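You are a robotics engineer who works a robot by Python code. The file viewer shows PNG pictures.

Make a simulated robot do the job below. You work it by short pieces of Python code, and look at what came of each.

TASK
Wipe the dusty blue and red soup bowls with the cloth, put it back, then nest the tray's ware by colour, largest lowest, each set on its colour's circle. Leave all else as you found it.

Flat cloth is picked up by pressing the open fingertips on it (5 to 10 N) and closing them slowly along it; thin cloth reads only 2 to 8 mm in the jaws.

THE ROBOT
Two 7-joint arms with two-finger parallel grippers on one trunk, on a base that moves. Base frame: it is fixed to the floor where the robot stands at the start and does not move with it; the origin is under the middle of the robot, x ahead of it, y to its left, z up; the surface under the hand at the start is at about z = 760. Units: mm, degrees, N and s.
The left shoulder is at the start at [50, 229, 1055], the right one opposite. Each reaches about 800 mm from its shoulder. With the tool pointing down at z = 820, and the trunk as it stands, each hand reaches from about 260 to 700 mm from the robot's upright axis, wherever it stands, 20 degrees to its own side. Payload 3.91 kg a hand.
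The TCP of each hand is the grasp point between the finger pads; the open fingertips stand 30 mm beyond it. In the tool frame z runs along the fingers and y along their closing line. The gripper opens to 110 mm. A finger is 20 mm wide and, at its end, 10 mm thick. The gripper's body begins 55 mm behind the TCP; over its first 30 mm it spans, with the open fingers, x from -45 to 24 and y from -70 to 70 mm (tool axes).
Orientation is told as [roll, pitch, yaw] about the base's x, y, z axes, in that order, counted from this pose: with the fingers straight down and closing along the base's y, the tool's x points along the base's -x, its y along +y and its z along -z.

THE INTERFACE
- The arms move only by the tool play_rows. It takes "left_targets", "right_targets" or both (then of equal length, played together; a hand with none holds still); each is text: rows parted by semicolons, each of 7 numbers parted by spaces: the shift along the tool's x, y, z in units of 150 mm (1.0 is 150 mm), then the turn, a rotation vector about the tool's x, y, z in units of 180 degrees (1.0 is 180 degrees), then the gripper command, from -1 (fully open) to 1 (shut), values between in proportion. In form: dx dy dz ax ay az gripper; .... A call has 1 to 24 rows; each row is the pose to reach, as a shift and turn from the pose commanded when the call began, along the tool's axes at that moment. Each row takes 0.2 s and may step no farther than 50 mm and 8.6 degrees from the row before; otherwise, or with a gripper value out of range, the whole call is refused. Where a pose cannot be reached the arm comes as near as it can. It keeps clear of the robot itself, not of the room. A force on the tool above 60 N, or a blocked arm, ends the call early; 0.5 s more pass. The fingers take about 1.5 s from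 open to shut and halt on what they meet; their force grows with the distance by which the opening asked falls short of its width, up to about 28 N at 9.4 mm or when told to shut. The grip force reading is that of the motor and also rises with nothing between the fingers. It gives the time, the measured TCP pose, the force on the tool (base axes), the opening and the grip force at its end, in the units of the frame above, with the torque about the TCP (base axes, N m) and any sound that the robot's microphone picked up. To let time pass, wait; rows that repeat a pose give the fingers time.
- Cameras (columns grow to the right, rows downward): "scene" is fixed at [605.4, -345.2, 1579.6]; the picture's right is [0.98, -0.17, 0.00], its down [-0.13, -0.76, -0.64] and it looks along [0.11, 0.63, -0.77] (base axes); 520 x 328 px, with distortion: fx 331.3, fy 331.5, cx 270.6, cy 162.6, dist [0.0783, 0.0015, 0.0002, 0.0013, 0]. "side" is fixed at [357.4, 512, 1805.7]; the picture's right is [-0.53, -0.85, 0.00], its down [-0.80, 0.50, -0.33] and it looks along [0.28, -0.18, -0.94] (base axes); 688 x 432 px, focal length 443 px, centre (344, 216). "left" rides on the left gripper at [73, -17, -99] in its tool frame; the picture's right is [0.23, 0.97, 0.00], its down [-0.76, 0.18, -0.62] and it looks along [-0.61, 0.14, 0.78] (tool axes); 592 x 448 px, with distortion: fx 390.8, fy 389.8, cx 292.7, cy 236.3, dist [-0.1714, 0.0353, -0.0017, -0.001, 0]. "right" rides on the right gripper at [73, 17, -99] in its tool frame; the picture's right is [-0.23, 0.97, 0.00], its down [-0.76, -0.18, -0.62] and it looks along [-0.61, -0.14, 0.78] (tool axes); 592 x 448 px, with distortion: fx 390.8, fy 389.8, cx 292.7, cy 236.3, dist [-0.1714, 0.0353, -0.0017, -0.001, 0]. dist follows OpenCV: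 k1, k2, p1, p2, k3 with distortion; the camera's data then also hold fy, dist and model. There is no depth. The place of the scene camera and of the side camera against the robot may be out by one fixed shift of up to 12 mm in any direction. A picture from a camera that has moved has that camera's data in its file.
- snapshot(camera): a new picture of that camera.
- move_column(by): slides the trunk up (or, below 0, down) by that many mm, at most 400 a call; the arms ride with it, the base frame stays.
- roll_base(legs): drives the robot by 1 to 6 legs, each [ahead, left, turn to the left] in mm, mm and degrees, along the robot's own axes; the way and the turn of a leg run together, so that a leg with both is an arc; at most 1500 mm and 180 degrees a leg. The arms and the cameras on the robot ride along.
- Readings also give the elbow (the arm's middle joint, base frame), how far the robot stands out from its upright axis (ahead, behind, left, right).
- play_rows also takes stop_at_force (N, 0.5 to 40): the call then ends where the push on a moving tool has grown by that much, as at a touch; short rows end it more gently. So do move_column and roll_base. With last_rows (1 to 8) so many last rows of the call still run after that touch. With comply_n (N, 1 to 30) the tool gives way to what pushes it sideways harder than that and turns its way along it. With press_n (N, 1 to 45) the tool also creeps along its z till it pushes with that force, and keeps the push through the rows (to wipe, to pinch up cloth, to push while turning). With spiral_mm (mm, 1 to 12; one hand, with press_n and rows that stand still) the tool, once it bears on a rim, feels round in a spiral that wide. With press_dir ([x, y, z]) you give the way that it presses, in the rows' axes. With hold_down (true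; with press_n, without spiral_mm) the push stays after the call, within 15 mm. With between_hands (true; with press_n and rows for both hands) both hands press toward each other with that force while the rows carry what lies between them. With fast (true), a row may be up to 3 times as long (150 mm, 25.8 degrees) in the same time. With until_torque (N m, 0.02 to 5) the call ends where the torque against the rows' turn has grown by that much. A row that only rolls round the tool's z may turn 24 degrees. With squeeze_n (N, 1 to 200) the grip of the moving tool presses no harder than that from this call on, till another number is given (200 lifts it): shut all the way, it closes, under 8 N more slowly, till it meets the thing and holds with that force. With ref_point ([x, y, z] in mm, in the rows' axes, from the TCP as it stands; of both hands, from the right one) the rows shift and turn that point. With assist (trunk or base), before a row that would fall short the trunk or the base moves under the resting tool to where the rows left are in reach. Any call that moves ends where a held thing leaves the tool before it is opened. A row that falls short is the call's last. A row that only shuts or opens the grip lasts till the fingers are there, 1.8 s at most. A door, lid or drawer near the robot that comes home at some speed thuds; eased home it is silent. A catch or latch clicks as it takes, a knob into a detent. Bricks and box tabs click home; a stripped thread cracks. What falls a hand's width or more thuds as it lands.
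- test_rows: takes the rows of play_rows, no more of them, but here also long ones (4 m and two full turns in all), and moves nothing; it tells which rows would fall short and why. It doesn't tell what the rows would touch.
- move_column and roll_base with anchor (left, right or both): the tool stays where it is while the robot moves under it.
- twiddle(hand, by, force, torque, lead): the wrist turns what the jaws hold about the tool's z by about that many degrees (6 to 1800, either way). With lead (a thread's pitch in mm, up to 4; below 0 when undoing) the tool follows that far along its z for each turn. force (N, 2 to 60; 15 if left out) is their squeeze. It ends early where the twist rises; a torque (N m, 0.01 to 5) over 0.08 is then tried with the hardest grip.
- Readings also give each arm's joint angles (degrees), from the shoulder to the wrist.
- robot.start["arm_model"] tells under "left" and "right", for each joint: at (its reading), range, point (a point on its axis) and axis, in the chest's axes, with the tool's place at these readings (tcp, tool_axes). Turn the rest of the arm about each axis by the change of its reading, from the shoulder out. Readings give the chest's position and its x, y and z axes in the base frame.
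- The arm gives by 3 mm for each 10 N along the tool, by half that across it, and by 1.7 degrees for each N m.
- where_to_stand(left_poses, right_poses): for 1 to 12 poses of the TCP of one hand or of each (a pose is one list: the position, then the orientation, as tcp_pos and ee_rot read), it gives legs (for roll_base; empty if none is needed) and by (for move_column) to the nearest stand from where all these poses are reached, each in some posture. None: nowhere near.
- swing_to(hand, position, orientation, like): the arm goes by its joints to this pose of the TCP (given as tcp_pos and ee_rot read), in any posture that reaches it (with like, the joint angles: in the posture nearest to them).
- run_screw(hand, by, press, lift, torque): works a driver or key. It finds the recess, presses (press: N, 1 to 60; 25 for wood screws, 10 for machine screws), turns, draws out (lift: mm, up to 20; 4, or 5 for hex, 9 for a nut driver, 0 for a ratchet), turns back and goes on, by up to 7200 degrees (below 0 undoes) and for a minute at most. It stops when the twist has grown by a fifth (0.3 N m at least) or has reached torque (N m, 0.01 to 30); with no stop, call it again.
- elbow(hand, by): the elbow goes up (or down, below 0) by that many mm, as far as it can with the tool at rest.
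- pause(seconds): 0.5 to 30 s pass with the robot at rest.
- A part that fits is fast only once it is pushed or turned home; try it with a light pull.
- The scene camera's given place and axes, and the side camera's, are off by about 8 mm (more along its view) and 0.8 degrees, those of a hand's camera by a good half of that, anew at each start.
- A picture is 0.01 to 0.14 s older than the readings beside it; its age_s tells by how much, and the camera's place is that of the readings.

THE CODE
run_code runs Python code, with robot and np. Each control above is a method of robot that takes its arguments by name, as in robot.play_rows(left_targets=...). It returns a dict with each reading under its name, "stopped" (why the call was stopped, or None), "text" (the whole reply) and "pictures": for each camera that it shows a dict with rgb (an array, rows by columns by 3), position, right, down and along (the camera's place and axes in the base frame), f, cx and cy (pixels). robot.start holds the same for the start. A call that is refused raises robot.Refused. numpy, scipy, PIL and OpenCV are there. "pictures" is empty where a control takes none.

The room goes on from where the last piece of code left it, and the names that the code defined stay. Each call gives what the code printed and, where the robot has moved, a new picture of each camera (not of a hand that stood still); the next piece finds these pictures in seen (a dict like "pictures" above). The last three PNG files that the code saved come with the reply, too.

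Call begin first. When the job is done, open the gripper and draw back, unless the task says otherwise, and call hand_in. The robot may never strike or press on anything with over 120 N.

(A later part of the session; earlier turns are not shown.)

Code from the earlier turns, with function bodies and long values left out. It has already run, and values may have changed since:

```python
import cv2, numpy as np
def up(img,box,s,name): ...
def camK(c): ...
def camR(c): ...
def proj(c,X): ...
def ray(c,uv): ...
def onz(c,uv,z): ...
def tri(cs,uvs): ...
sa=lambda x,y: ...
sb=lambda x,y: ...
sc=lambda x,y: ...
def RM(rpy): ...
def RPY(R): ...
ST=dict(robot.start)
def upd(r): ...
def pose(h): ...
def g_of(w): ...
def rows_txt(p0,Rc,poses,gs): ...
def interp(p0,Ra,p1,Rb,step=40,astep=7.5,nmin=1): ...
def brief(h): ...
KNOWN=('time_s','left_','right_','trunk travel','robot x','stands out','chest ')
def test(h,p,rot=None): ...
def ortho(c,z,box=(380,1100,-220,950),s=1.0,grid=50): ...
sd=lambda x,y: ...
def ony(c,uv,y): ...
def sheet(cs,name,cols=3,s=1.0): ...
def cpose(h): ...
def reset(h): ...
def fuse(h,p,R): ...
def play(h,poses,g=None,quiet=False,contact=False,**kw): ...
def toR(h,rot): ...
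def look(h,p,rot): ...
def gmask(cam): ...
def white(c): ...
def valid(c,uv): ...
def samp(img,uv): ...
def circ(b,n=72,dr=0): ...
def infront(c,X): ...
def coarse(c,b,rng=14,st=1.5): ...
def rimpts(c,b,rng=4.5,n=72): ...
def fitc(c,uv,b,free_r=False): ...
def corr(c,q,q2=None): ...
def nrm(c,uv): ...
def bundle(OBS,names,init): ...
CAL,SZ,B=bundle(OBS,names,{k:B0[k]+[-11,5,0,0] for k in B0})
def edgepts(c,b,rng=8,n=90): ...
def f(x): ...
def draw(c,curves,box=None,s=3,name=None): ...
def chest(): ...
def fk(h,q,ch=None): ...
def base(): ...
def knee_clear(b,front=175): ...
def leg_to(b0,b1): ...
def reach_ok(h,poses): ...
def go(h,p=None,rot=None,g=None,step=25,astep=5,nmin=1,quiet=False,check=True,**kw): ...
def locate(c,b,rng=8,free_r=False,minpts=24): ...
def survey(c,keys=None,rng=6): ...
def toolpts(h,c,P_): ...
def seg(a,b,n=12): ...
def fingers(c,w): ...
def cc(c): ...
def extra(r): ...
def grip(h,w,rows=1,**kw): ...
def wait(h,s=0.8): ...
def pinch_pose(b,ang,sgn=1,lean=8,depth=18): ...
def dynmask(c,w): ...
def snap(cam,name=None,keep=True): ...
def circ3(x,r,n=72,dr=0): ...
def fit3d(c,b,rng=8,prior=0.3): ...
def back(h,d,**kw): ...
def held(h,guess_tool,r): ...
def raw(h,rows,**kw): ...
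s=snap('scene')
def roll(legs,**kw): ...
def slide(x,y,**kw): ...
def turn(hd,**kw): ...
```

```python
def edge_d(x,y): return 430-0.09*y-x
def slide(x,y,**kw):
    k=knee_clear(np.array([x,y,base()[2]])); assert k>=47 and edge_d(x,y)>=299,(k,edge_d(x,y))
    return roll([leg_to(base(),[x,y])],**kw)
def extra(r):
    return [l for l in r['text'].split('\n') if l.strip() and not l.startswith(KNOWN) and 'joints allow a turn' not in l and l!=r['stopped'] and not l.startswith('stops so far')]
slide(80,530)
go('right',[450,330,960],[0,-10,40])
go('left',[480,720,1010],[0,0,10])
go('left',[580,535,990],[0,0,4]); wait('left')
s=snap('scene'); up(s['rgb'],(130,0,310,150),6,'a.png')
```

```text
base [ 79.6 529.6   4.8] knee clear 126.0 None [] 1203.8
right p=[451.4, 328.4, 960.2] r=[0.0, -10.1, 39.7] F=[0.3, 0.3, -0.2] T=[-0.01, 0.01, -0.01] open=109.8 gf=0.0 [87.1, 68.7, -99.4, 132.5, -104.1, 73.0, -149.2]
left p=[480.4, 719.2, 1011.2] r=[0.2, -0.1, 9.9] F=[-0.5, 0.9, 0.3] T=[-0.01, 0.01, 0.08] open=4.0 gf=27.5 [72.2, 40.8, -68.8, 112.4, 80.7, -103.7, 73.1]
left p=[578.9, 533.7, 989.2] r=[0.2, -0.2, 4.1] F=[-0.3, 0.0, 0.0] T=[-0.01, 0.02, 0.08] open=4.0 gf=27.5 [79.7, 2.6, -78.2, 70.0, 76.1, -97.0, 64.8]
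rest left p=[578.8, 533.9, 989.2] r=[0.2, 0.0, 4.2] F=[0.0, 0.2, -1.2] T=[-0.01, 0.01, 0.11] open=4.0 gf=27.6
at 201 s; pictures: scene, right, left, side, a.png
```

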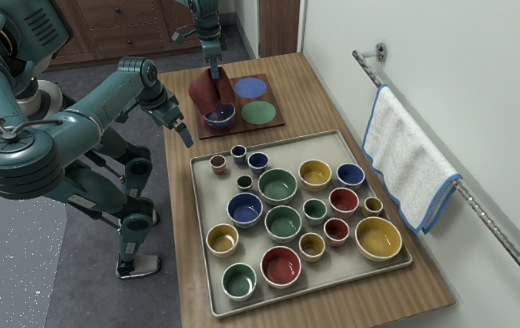

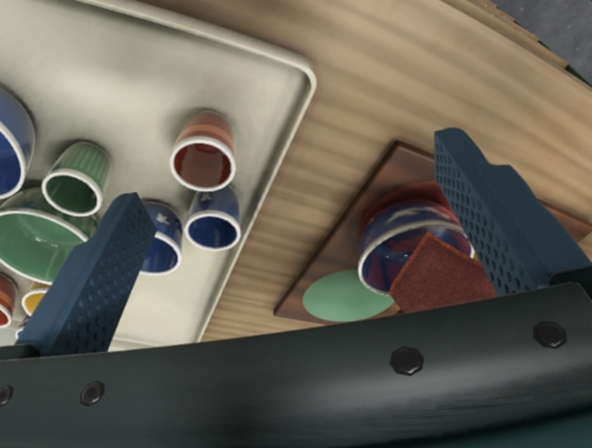

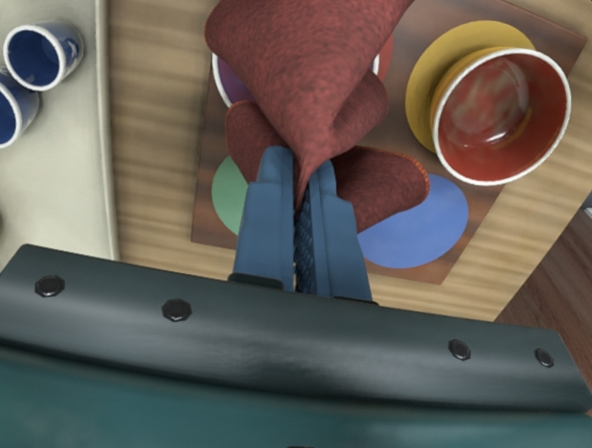

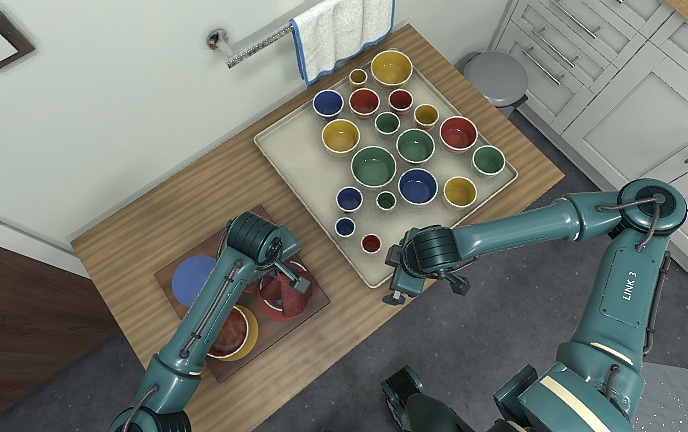

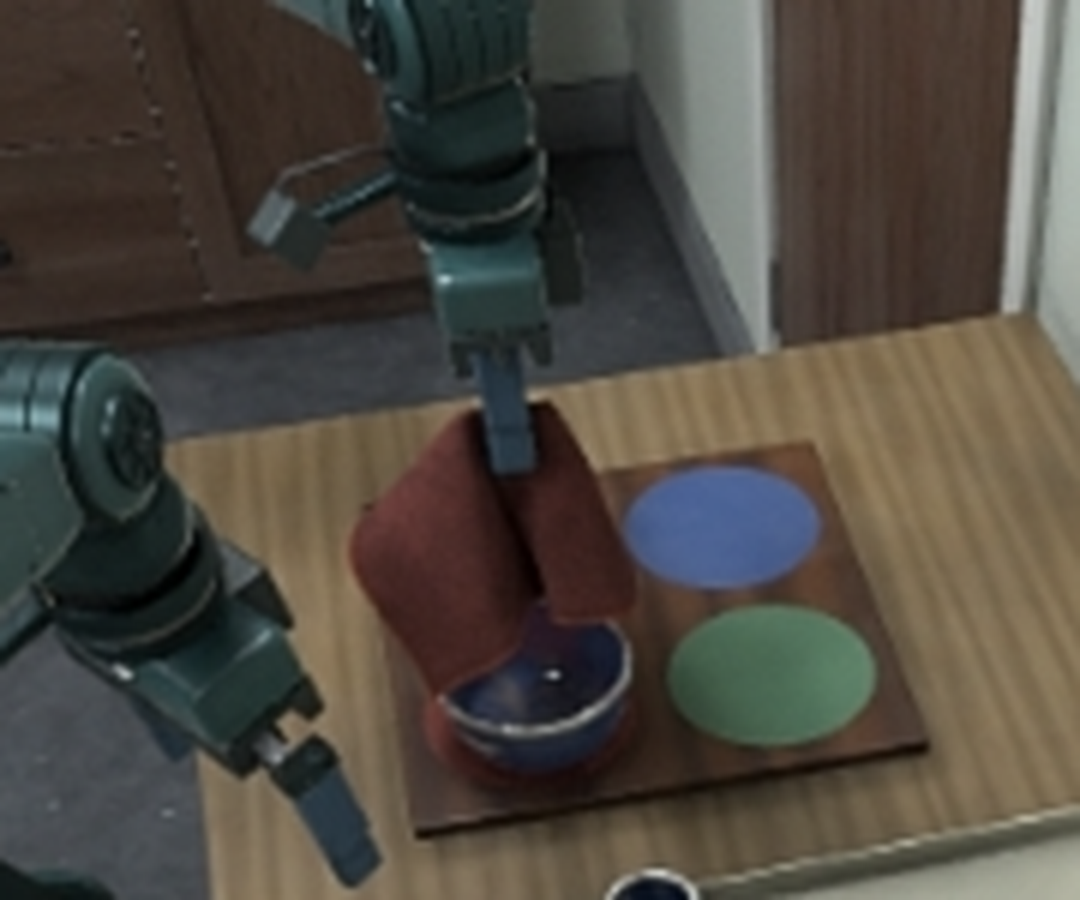

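```python
def views(name='a.png'):
    s=snap('scene',keep=False); d=snap('side',keep=False)
    a=cv2.resize(s['rgb'][50:160,170:290],None,fx=6,fy=6,interpolation=cv2.INTER_CUBIC)
    b=cv2.resize(d['rgb'][230:395,170:350],None,fx=4,fy=4,interpolation=cv2.INTER_CUBIC)
    sheet([a,b],name,2)
go('left',[574,535,900],step=10); views('a.png')
go('left',[572,535,850],step=5,stop_at_force=4)
go('left',[572,535,806],step=2,stop_at_force=4); wait('left'); views('b.png')
```

```text
left p=[573.1, 535.3, 900.2] r=[0.2, -0.1, 4.1] F=[0.9, 1.0, -0.7] T=[-0.03, -0.01, 0.05] open=4.0 gf=27.9 [71.4, 2.8, -83.1, 67.9, 70.4, -88.4, 63.6]
left p=[572.2, 535.0, 850.9] r=[0.2, -0.1, 4.2] F=[0.7, 0.2, 0.1] T=[0.01, -0.01, 0.08] open=4.0 gf=28.2 [66.8, 1.5, -85.0, 63.6, 67.1, -83.6, 61.7]
  ! stopped in row 18 (left hand): the force on the tool changed by as much as was asked; the commanded pose now lies on the row's line, as far along as the tool got []
left p=[571.9, 533.3, 823.6] r=[0.2, -0.2, 4.2] F=[-0.8, 0.1, 2.6] T=[0.01, 0.01, 0.07] open=4.0 gf=27.8 [65.1, 0.3, -87.2, 60.0, 66.7, -80.1, 60.5]
rest left p=[571.8, 534.8, 823.3] r=[0.1, -0.2, 4.2] F=[0.0, -1.0, 2.5] T=[0.01, 0.03, 0.08] open=4.0 gf=27.9
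at 214 s; pictures: scene, left, side, a.png, b.png
```

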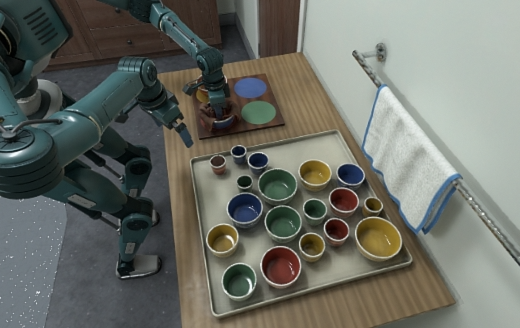

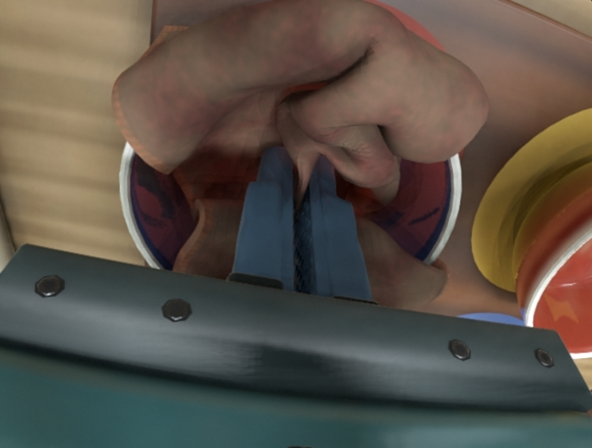

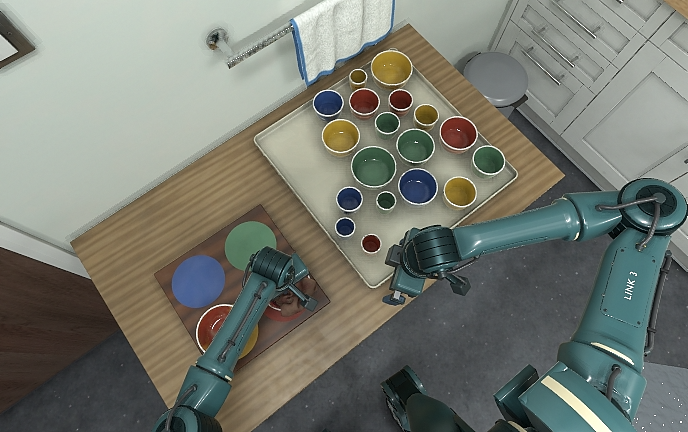

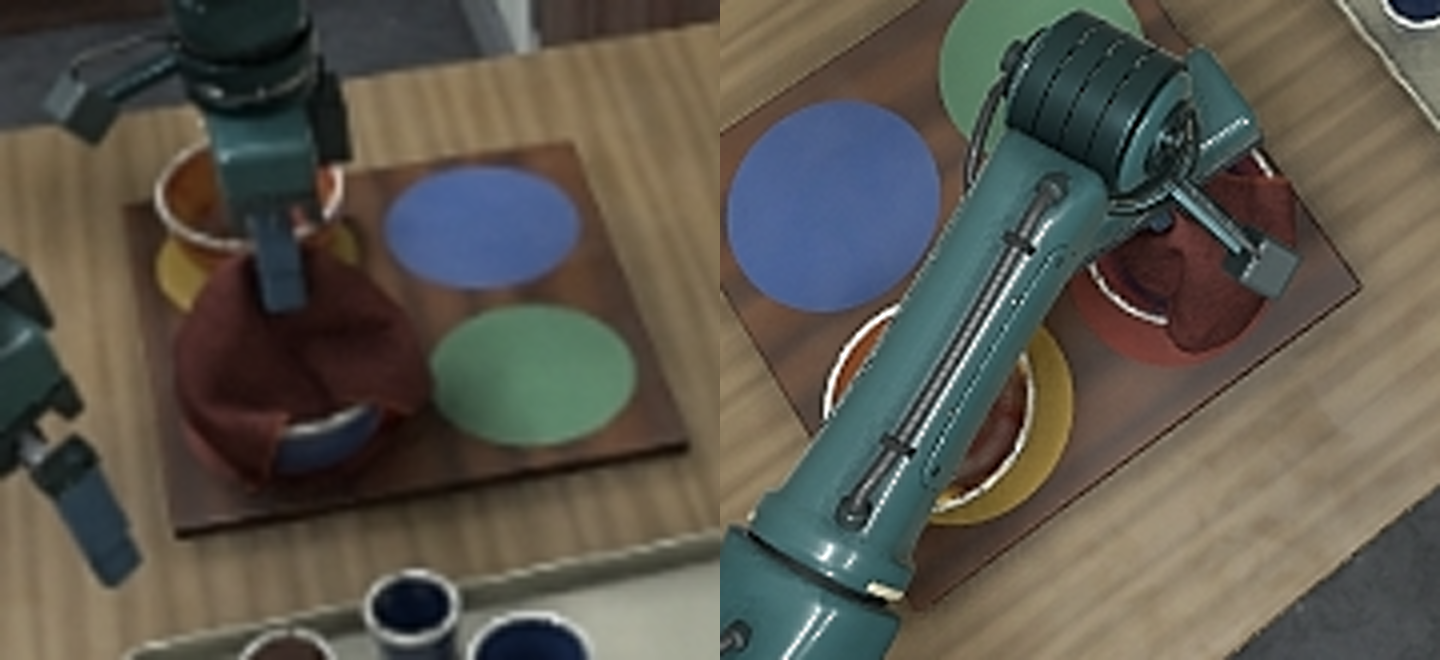

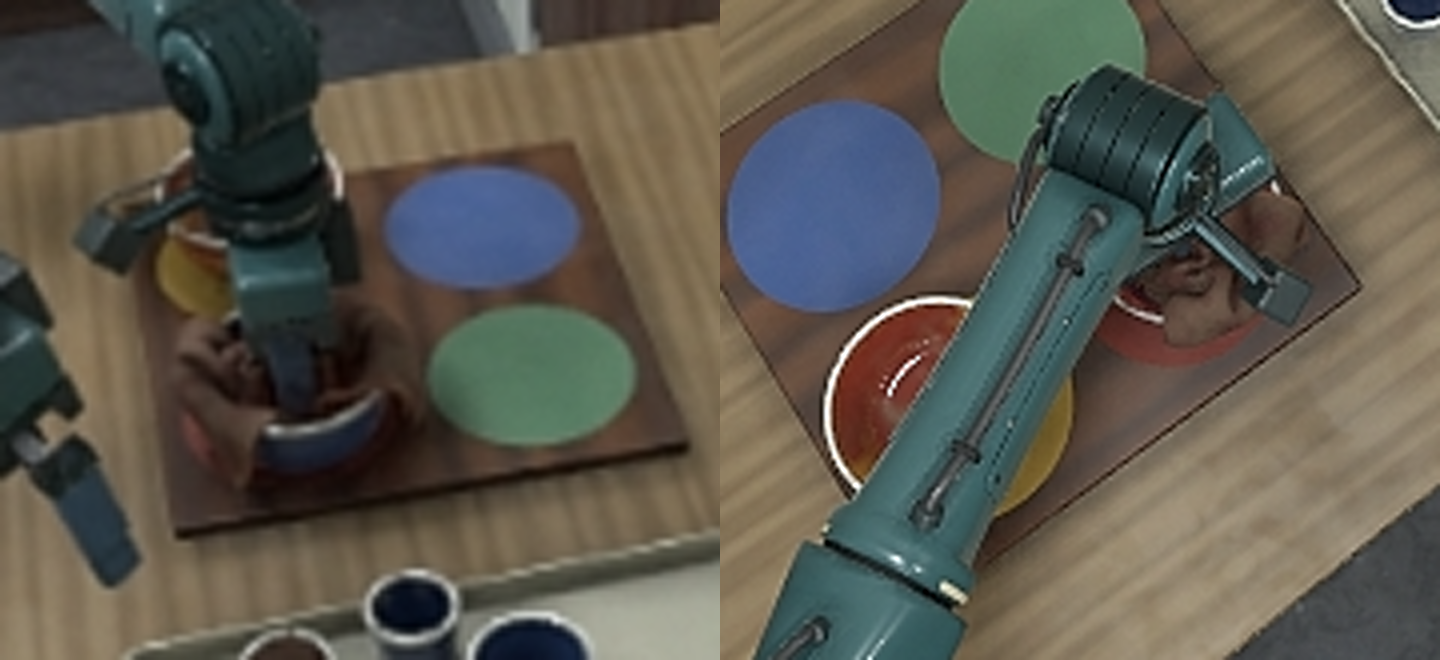

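```python
def rub(h,xy,press=5,yaws=None,**kw):
    p0,R=cpose(h); ps=[]
    for i,q in enumerate(xy):
        Ri=R if yaws is None else RM([0,0,yaws[i]])
        ps.append((np.array([q[0],q[1],p0[2]]),Ri))
    r=upd(robot.play_rows(**{h+'_targets':rows_txt(p0,R,ps,[1.]*len(ps))},press_n=press,**kw)); reset(h)
    print(r['stopped'],extra(r),brief(h)); return r
def bowl_at(k,cams=('left',),rng=16):
    out=[]
    for cam in cams:
        c=cc(snap(cam,keep=False)); r=locate(c,B[k],rng,False,10)
        print('  ',cam,k,None if r is None else (r[0].round(1),r[1],round(r[2],2)))
        if r: out.append(r[0])
    return out
bowl_at('B5')
rub('left',[[572,535]]*6+[[572,535+d] for d in np.arange(2,16.1,2)]+[[572,551]]*2)
bowl_at('B5'); views()
```

```text
left B5 (array([570.3, 535.8]), 16, 0.36)
None [] left p=[572.7, 550.0, 822.4] r=[-0.2, 0.1, 4.2] F=[-0.7, -1.6, 6.5] T=[0.01, 0.0, 0.08] open=4.0 gf=27.7
   left B5 None
at 217 s; pictures: scene, left, side, a.png
```

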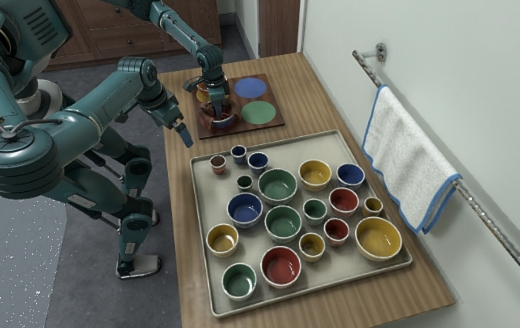

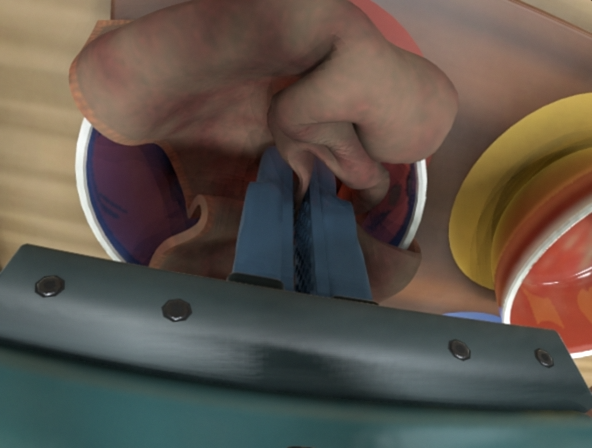

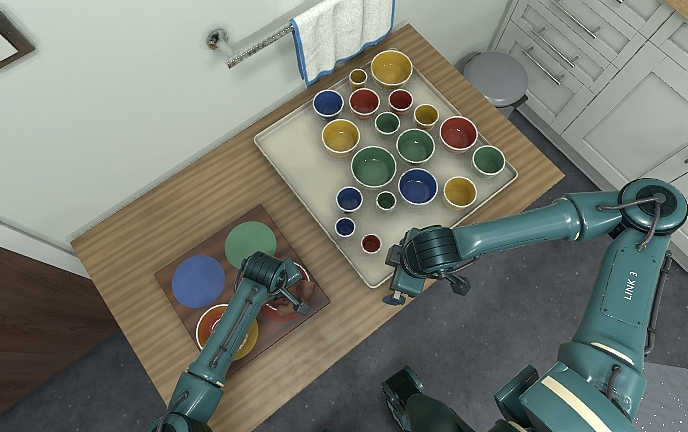

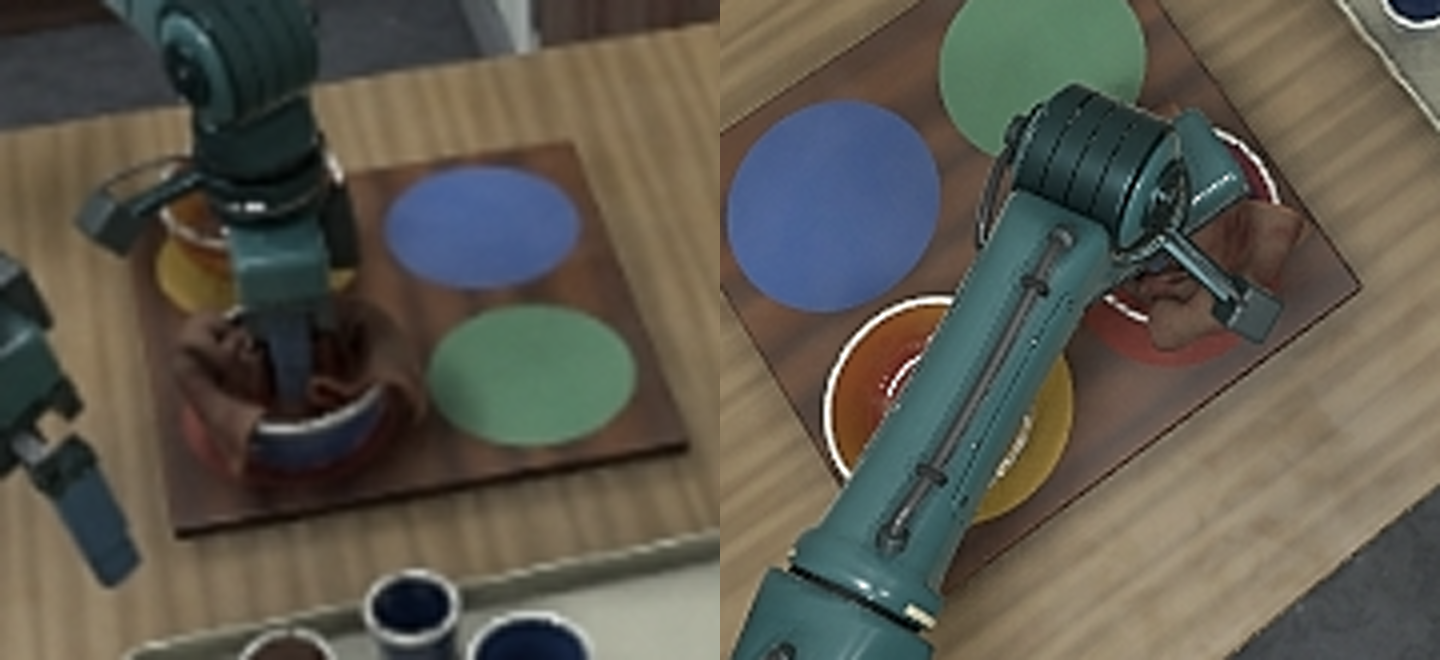

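```python
def circle(c,r0,r1,a0=90,turns=1,n=24):
    t=np.arange(1,n+1)/n; a=np.radians(a0+360*turns*t); r=r0+(r1-r0)*np.minimum(1,t*4)
    return np.c_[c[0]+r*np.cos(a),c[1]+r*np.sin(a)]
def rimxy(k,cam='left',rng=14):
    c=cc(snap(cam,keep=False)); b=B[k].copy(); w=white(c); best=(-1e9,0,0)
    A=[circ(b,120,d) for d in(0,-4,4)]
    for dx in np.arange(-rng,rng+.1,1):
        for dy in np.arange(-rng,rng+.1,1):
            u=[proj(c,a+[dx,dy,0]) for a in A]; ok=valid(c,u[0])
            d=np.minimum(samp(w,u[0])-samp(w,u[1]),samp(w,u[0])-samp(w,u[2]))[ok]
            s=np.clip(d-25,0,80).sum()
            if s>best[0]: best=(s,dx,dy)
    print('  rim',k,cam,(b[:2]+best[1:]).round(1),round(best[0])); return b[:2]+best[1:]
cB=B['B5'][:2].copy()
rub('left',circle(cB,15,12)); rimxy('B5')
rub('left',circle(cB,12,19)); rimxy('B5')
rub('left',circle(cB,19,19)); rimxy('B5'); views()
```

```text
None [] left p=[571.5, 547.3, 821.1] r=[-0.1, 0.0, 4.2] F=[1.4, -1.7, 4.0] T=[0.01, -0.08, 0.07] open=4.0 gf=27.9
  rim B5 left [573. 537.] 2002
None [] left p=[573.6, 555.4, 821.1] r=[-0.2, -0.2, 4.1] F=[1.3, -2.5, 5.2] T=[0.01, -0.08, 0.06] open=4.0 gf=27.9
  rim B5 left [575. 539.] 2079
None [] left p=[571.8, 554.0, 821.3] r=[-0.2, -0.1, 4.1] F=[0.7, -1.1, 4.0] T=[0.0, -0.06, 0.05] open=4.0 gf=27.8
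  rim B5 left [572. 539.] 2008
at 233 s; pictures: scene, left, side, a.png
```

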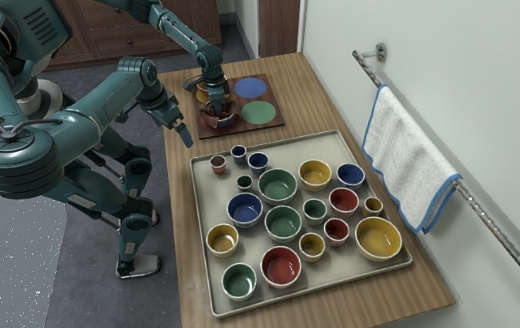

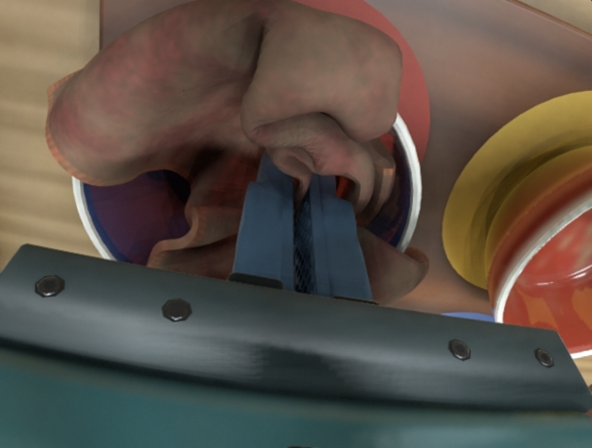

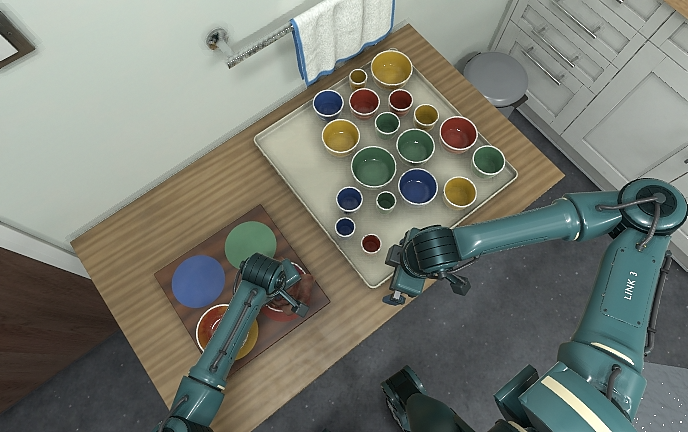

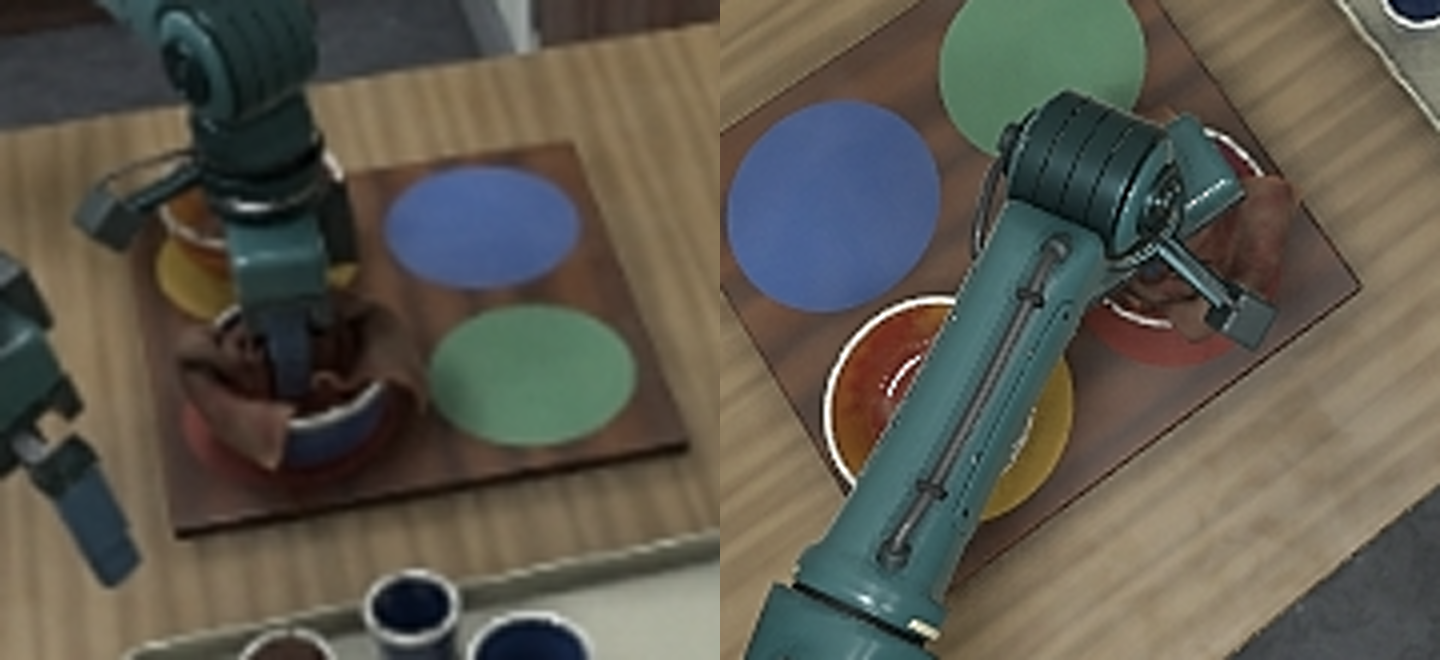

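```python
cB=np.array([572.,536])
rub('left',circle(cB,19,25)); rimxy('B5')
rub('left',circle(cB,25,25),yaws=np.linspace(4,-70,25)[1:]); rimxy('B5')
rub('left',circle(cB,25,25),yaws=np.linspace(-70,4,25)[1:]); rimxy('B5')
rub('left',circle(cB,25,25),yaws=np.linspace(4,70,25)[1:]); rimxy('B5')
rub('left',circle(cB,25,10),yaws=np.linspace(70,4,25)[1:]); rimxy('B5')
views()
```

```text
None [] left p=[571.5, 559.6, 821.6] r=[-0.1, -0.2, 4.1] F=[2.8, -1.1, 6.0] T=[0.02, -0.08, 0.03] open=4.0 gf=27.8
  rim B5 left [579. 545.] 1589
None [] left p=[572.5, 562.8, 820.9] r=[-0.5, -0.2, -70.0] F=[1.3, -0.9, 4.3] T=[-0.04, -0.03, 0.11] open=4.0 gf=28.4
  rim B5 left [577. 545.] 1653
None [] left p=[570.5, 561.1, 820.2] r=[0.3, -0.4, 3.9] F=[2.0, -1.0, 4.8] T=[-0.05, -0.07, -0.09] open=4.0 gf=27.9
  rim B5 left [578. 544.] 1822
None [] left p=[572.7, 560.5, 820.2] r=[-0.2, -0.1, 69.7] F=[2.0, -2.0, 5.2] T=[-0.01, -0.07, -0.1] open=4.0 gf=27.9
  rim B5 left [575. 547.] 2185
None [] left p=[571.9, 547.3, 820.7] r=[-0.2, 0.3, 4.7] F=[1.5, 0.6, 4.6] T=[0.04, -0.02, 0.08] open=4.0 gf=28.2
  rim B5 left [575. 546.] 2427
at 260 s; pictures: scene, left, side, a.png
```

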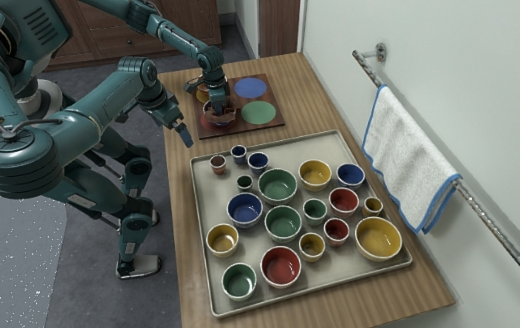

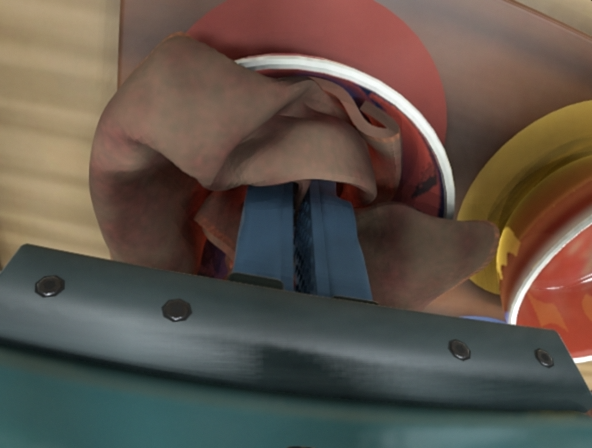

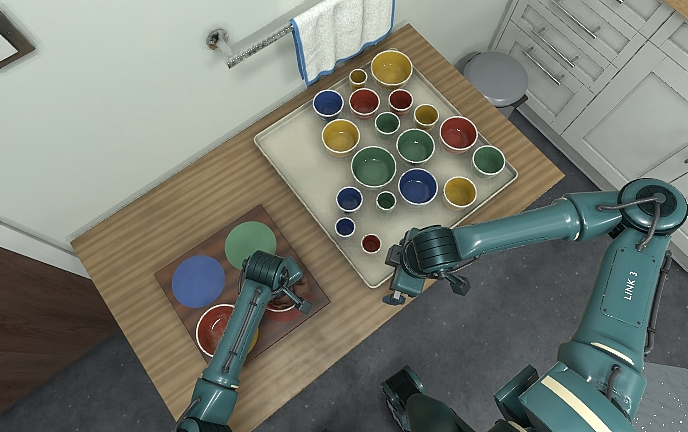

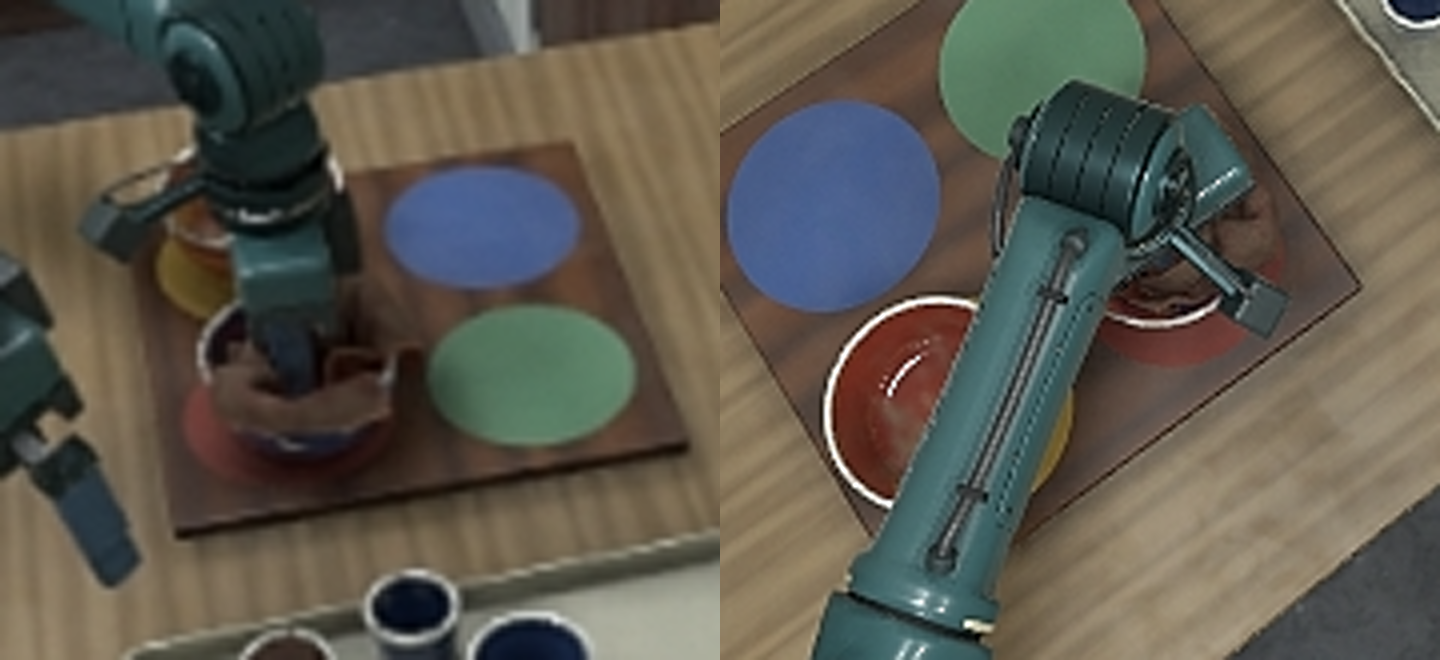

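```python
go('left',[575,546,860],[0,0,4],step=4); reset('left'); wait('left'); views('a.png')
go('left',[575,546,1000],step=10); wait('left')
go('left',[570,770,1020],step=15)
print(test('right',[585,535,915],[0,8,10]))
```

```text
left p=[574.8, 545.7, 857.0] r=[0.3, 0.3, 3.8] F=[-0.1, 0.5, -0.3] T=[-0.02, -0.03, 0.05] open=4.0 gf=27.8 [58.8, 1.2, -69.8, 64.8, 53.9, -92.5, 56.2]
rest left p=[575.0, 545.9, 857.1] r=[0.3, 0.3, 3.8] F=[0.4, 0.1, -0.7] T=[-0.01, 0.0, 0.07] open=4.0 gf=28.4
left p=[573.8, 547.0, 998.9] r=[0.3, 0.2, 3.4] F=[1.0, -0.7, 0.3] T=[-0.05, 0.01, 0.05] open=4.0 gf=28.2 [73.5, 3.0, -67.5, 73.2, 67.4, -105.2, 62.5]
rest left p=[574.0, 545.9, 999.2] r=[0.3, 0.2, 3.5] F=[0.1, -0.7, 0.3] T=[-0.02, -0.02, 0.06] open=4.0 gf=27.9
left p=[570.3, 771.2, 1020.6] r=[0.2, 0.2, 3.5] F=[0.1, -0.7, 0.0] T=[-0.02, 0.03, 0.06] open=4.0 gf=27.5 [75.5, 37.6, -67.6, 89.8, 78.2, -103.5, 47.1]
every row is in reach
at 271 s; pictures: scene, left, side, a.png
```

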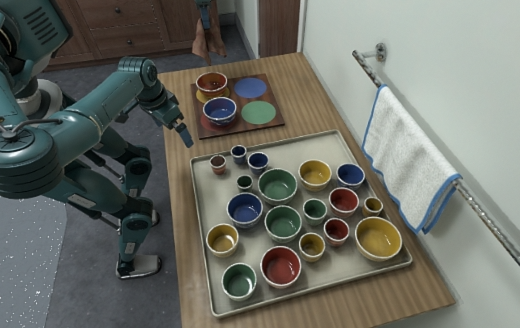

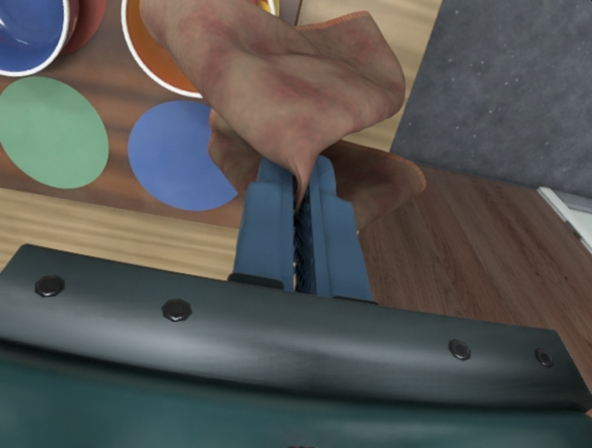

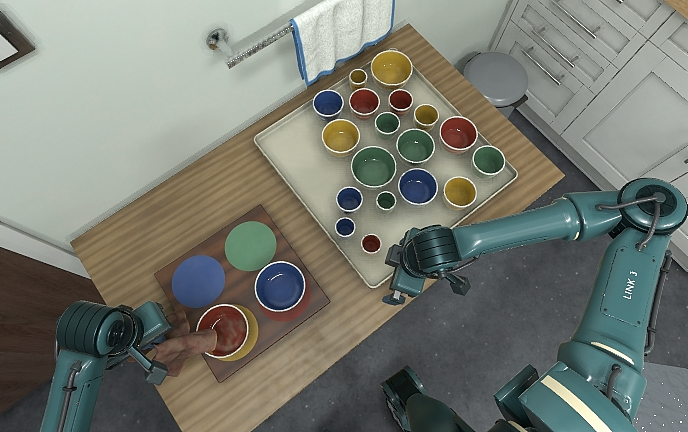

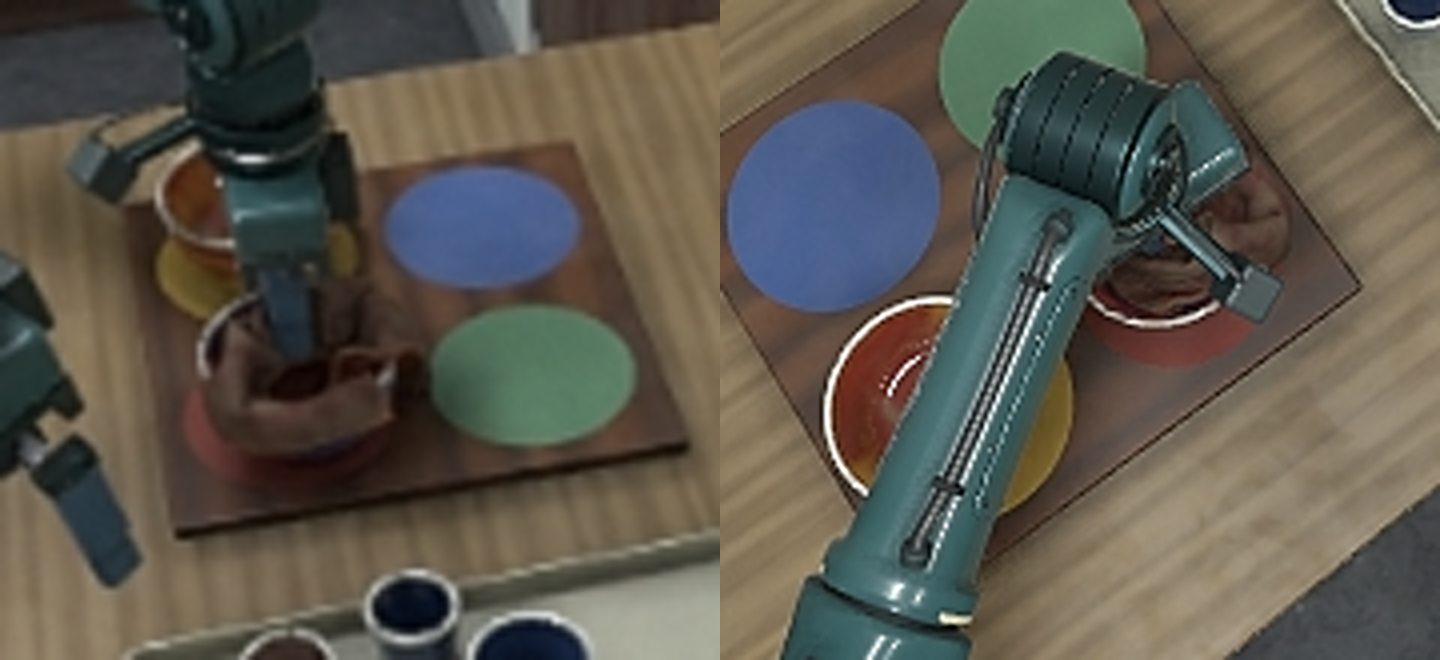

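```python
go('right',[530,480,950],[0,0,10])
c1=look('right',[590,535,910],[0,8,10]); r=locate(cc(c1),[575,546,825,54.4],6,True); print(r); B['B5'][:2]=r[0][:2]
c2=look('right',[560,565,900],[0,0,-30])
sheet([c1['rgb'][0:260,130:460],c2['rgb'][0:260,130:460]],'a.png',2,2.7)
```

```text
right p=[532.2, 479.1, 949.6] r=[0.0, 0.3, 9.7] F=[0.0, 0.1, -0.6] T=[-0.01, 0.03, 0.01] open=109.8 gf=0.0 [85.8, 29.2, -96.1, 99.4, -94.8, 82.7, -114.3]
right p=[590.0, 534.6, 910.8] r=[-0.2, 8.0, 9.9] F=[0.1, -0.5, -0.8] T=[0.02, 0.01, -0.03] open=109.8 gf=0.1
(array([575.56790921, 544.99757945,  54.51927659]), 56, 0.057003006615846875)
right p=[560.7, 564.8, 899.0] r=[0.1, -0.2, -29.8] F=[-0.3, -0.9, 0.0] T=[0.0, 0.02, 0.02] open=109.8 gf=0.0
at 281 s; pictures: scene, right, side, a.png
```

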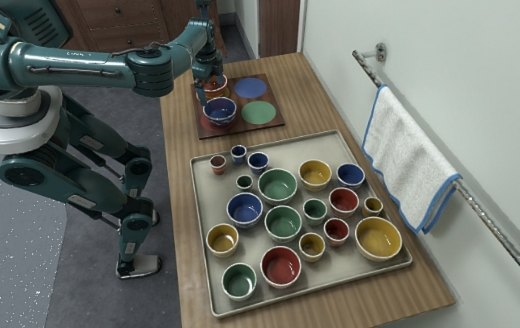

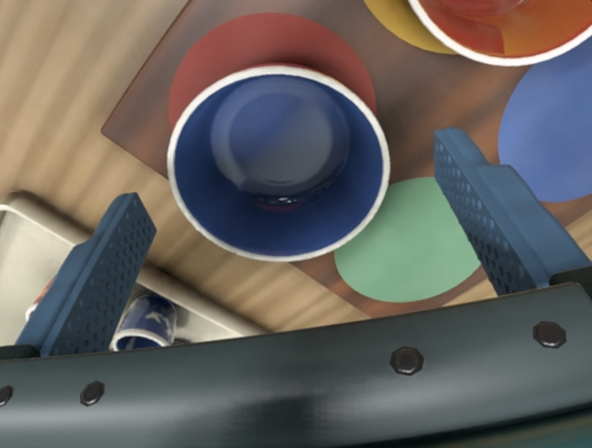

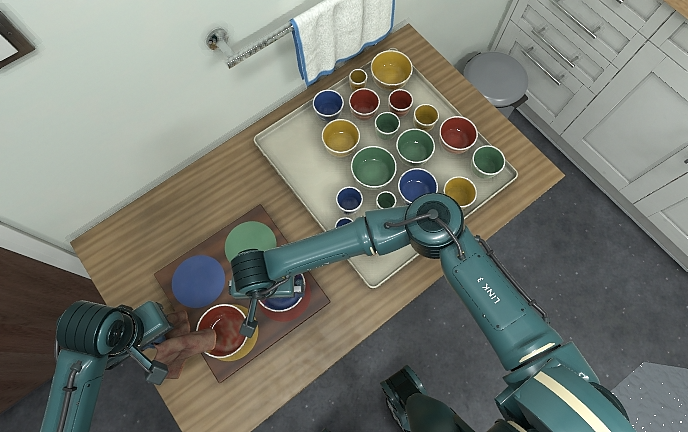

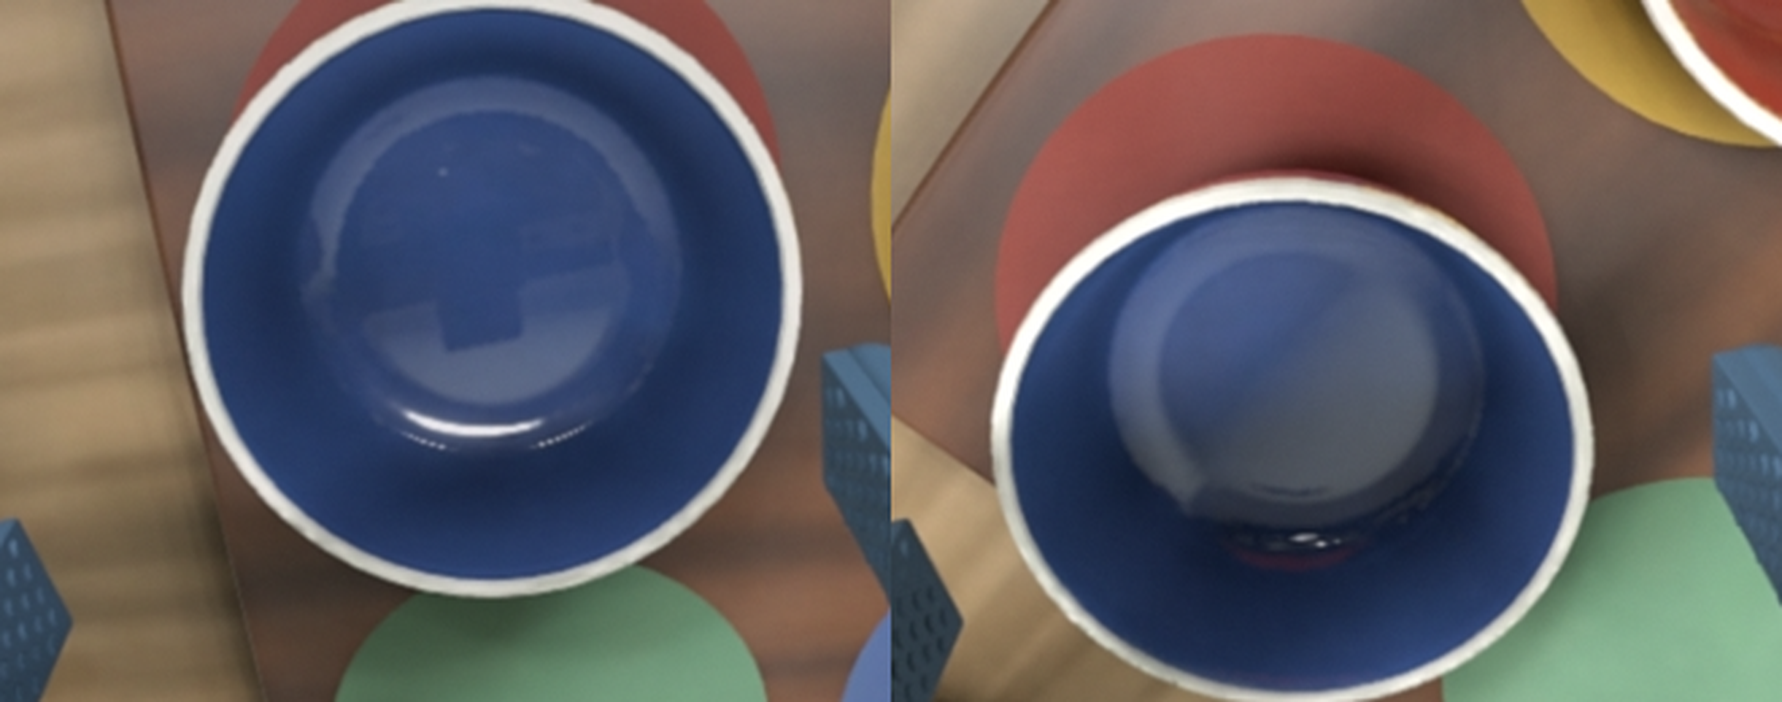

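```python
go('right',[520,470,960],[0,0,0]); go('right',[450,330,970],[0,0,20])
B['R5'][:2]=[558.8,698.5]
go('left',[563,698,995],[0,0,4]); wait('left')
go('left',[560,698,900],step=10); views('a.png')
go('left',[559,698.5,850],step=5,stop_at_force=4)
go('left',[559,698.5,806],step=2,stop_at_force=4); wait('left'); views('b.png')
```

```text
right p=[519.7, 468.6, 960.5] r=[0.4, -0.3, 0.0] F=[0.1, -0.5, -0.3] T=[0.0, 0.03, -0.01] open=109.8 gf=0.1 [89.0, 32.0, -97.8, 104.0, -93.1, 81.6, -102.8]
right p=[449.9, 330.8, 970.6] r=[0.1, -0.3, 19.8] F=[-0.2, -0.4, 0.0] T=[-0.01, -0.01, -0.01] open=109.8 gf=0.1 [90.2, 62.1, -100.1, 127.6, -96.2, 81.9, -129.0]
left p=[561.9, 694.7, 996.2] r=[-0.1, -0.1, 3.8] F=[0.3, -0.2, 0.1] T=[-0.01, 0.01, 0.07] open=4.0 gf=28.2 [72.8, 29.1, -69.4, 91.0, 74.9, -101.6, 56.7]
rest left p=[562.0, 695.1, 996.2] r=[-0.2, -0.1, 3.8] F=[-0.2, 0.5, -0.4] T=[0.0, 0.01, 0.07] open=4.0 gf=28.1
left p=[559.5, 698.2, 899.7] r=[-0.3, -0.2, 4.0] F=[0.4, -0.4, 0.1] T=[-0.02, -0.02, 0.06] open=4.0 gf=28.1 [65.4, 29.3, -75.1, 88.0, 68.6, -91.2, 54.8]
left p=[559.4, 697.7, 849.7] r=[-0.3, -0.1, 4.0] F=[0.2, 0.0, 0.1] T=[0.0, 0.0, 0.08] open=4.0 gf=28.2 [61.1, 27.9, -76.8, 83.6, 65.0, -85.9, 52.7]
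  ! stopped in row 18 (left hand): the force on the tool changed by as much as was asked; the commanded pose now lies on the row's line, as far along as the tool got []
left p=[560.2, 697.7, 820.3] r=[-0.2, -0.2, 3.9] F=[-0.6, 0.1, 2.3] T=[0.03, 0.0, 0.09] open=4.0 gf=28.4 [59.2, 26.8, -78.7, 80.1, 63.6, -82.0, 51.5]
rest left p=[560.3, 697.7, 820.2] r=[-0.2, -0.2, 3.9] F=[-0.7, 0.0, 3.9] T=[0.03, -0.02, 0.06] open=4.0 gf=27.7
at 297 s; pictures: scene, right, left, side, a.png, b.png
```

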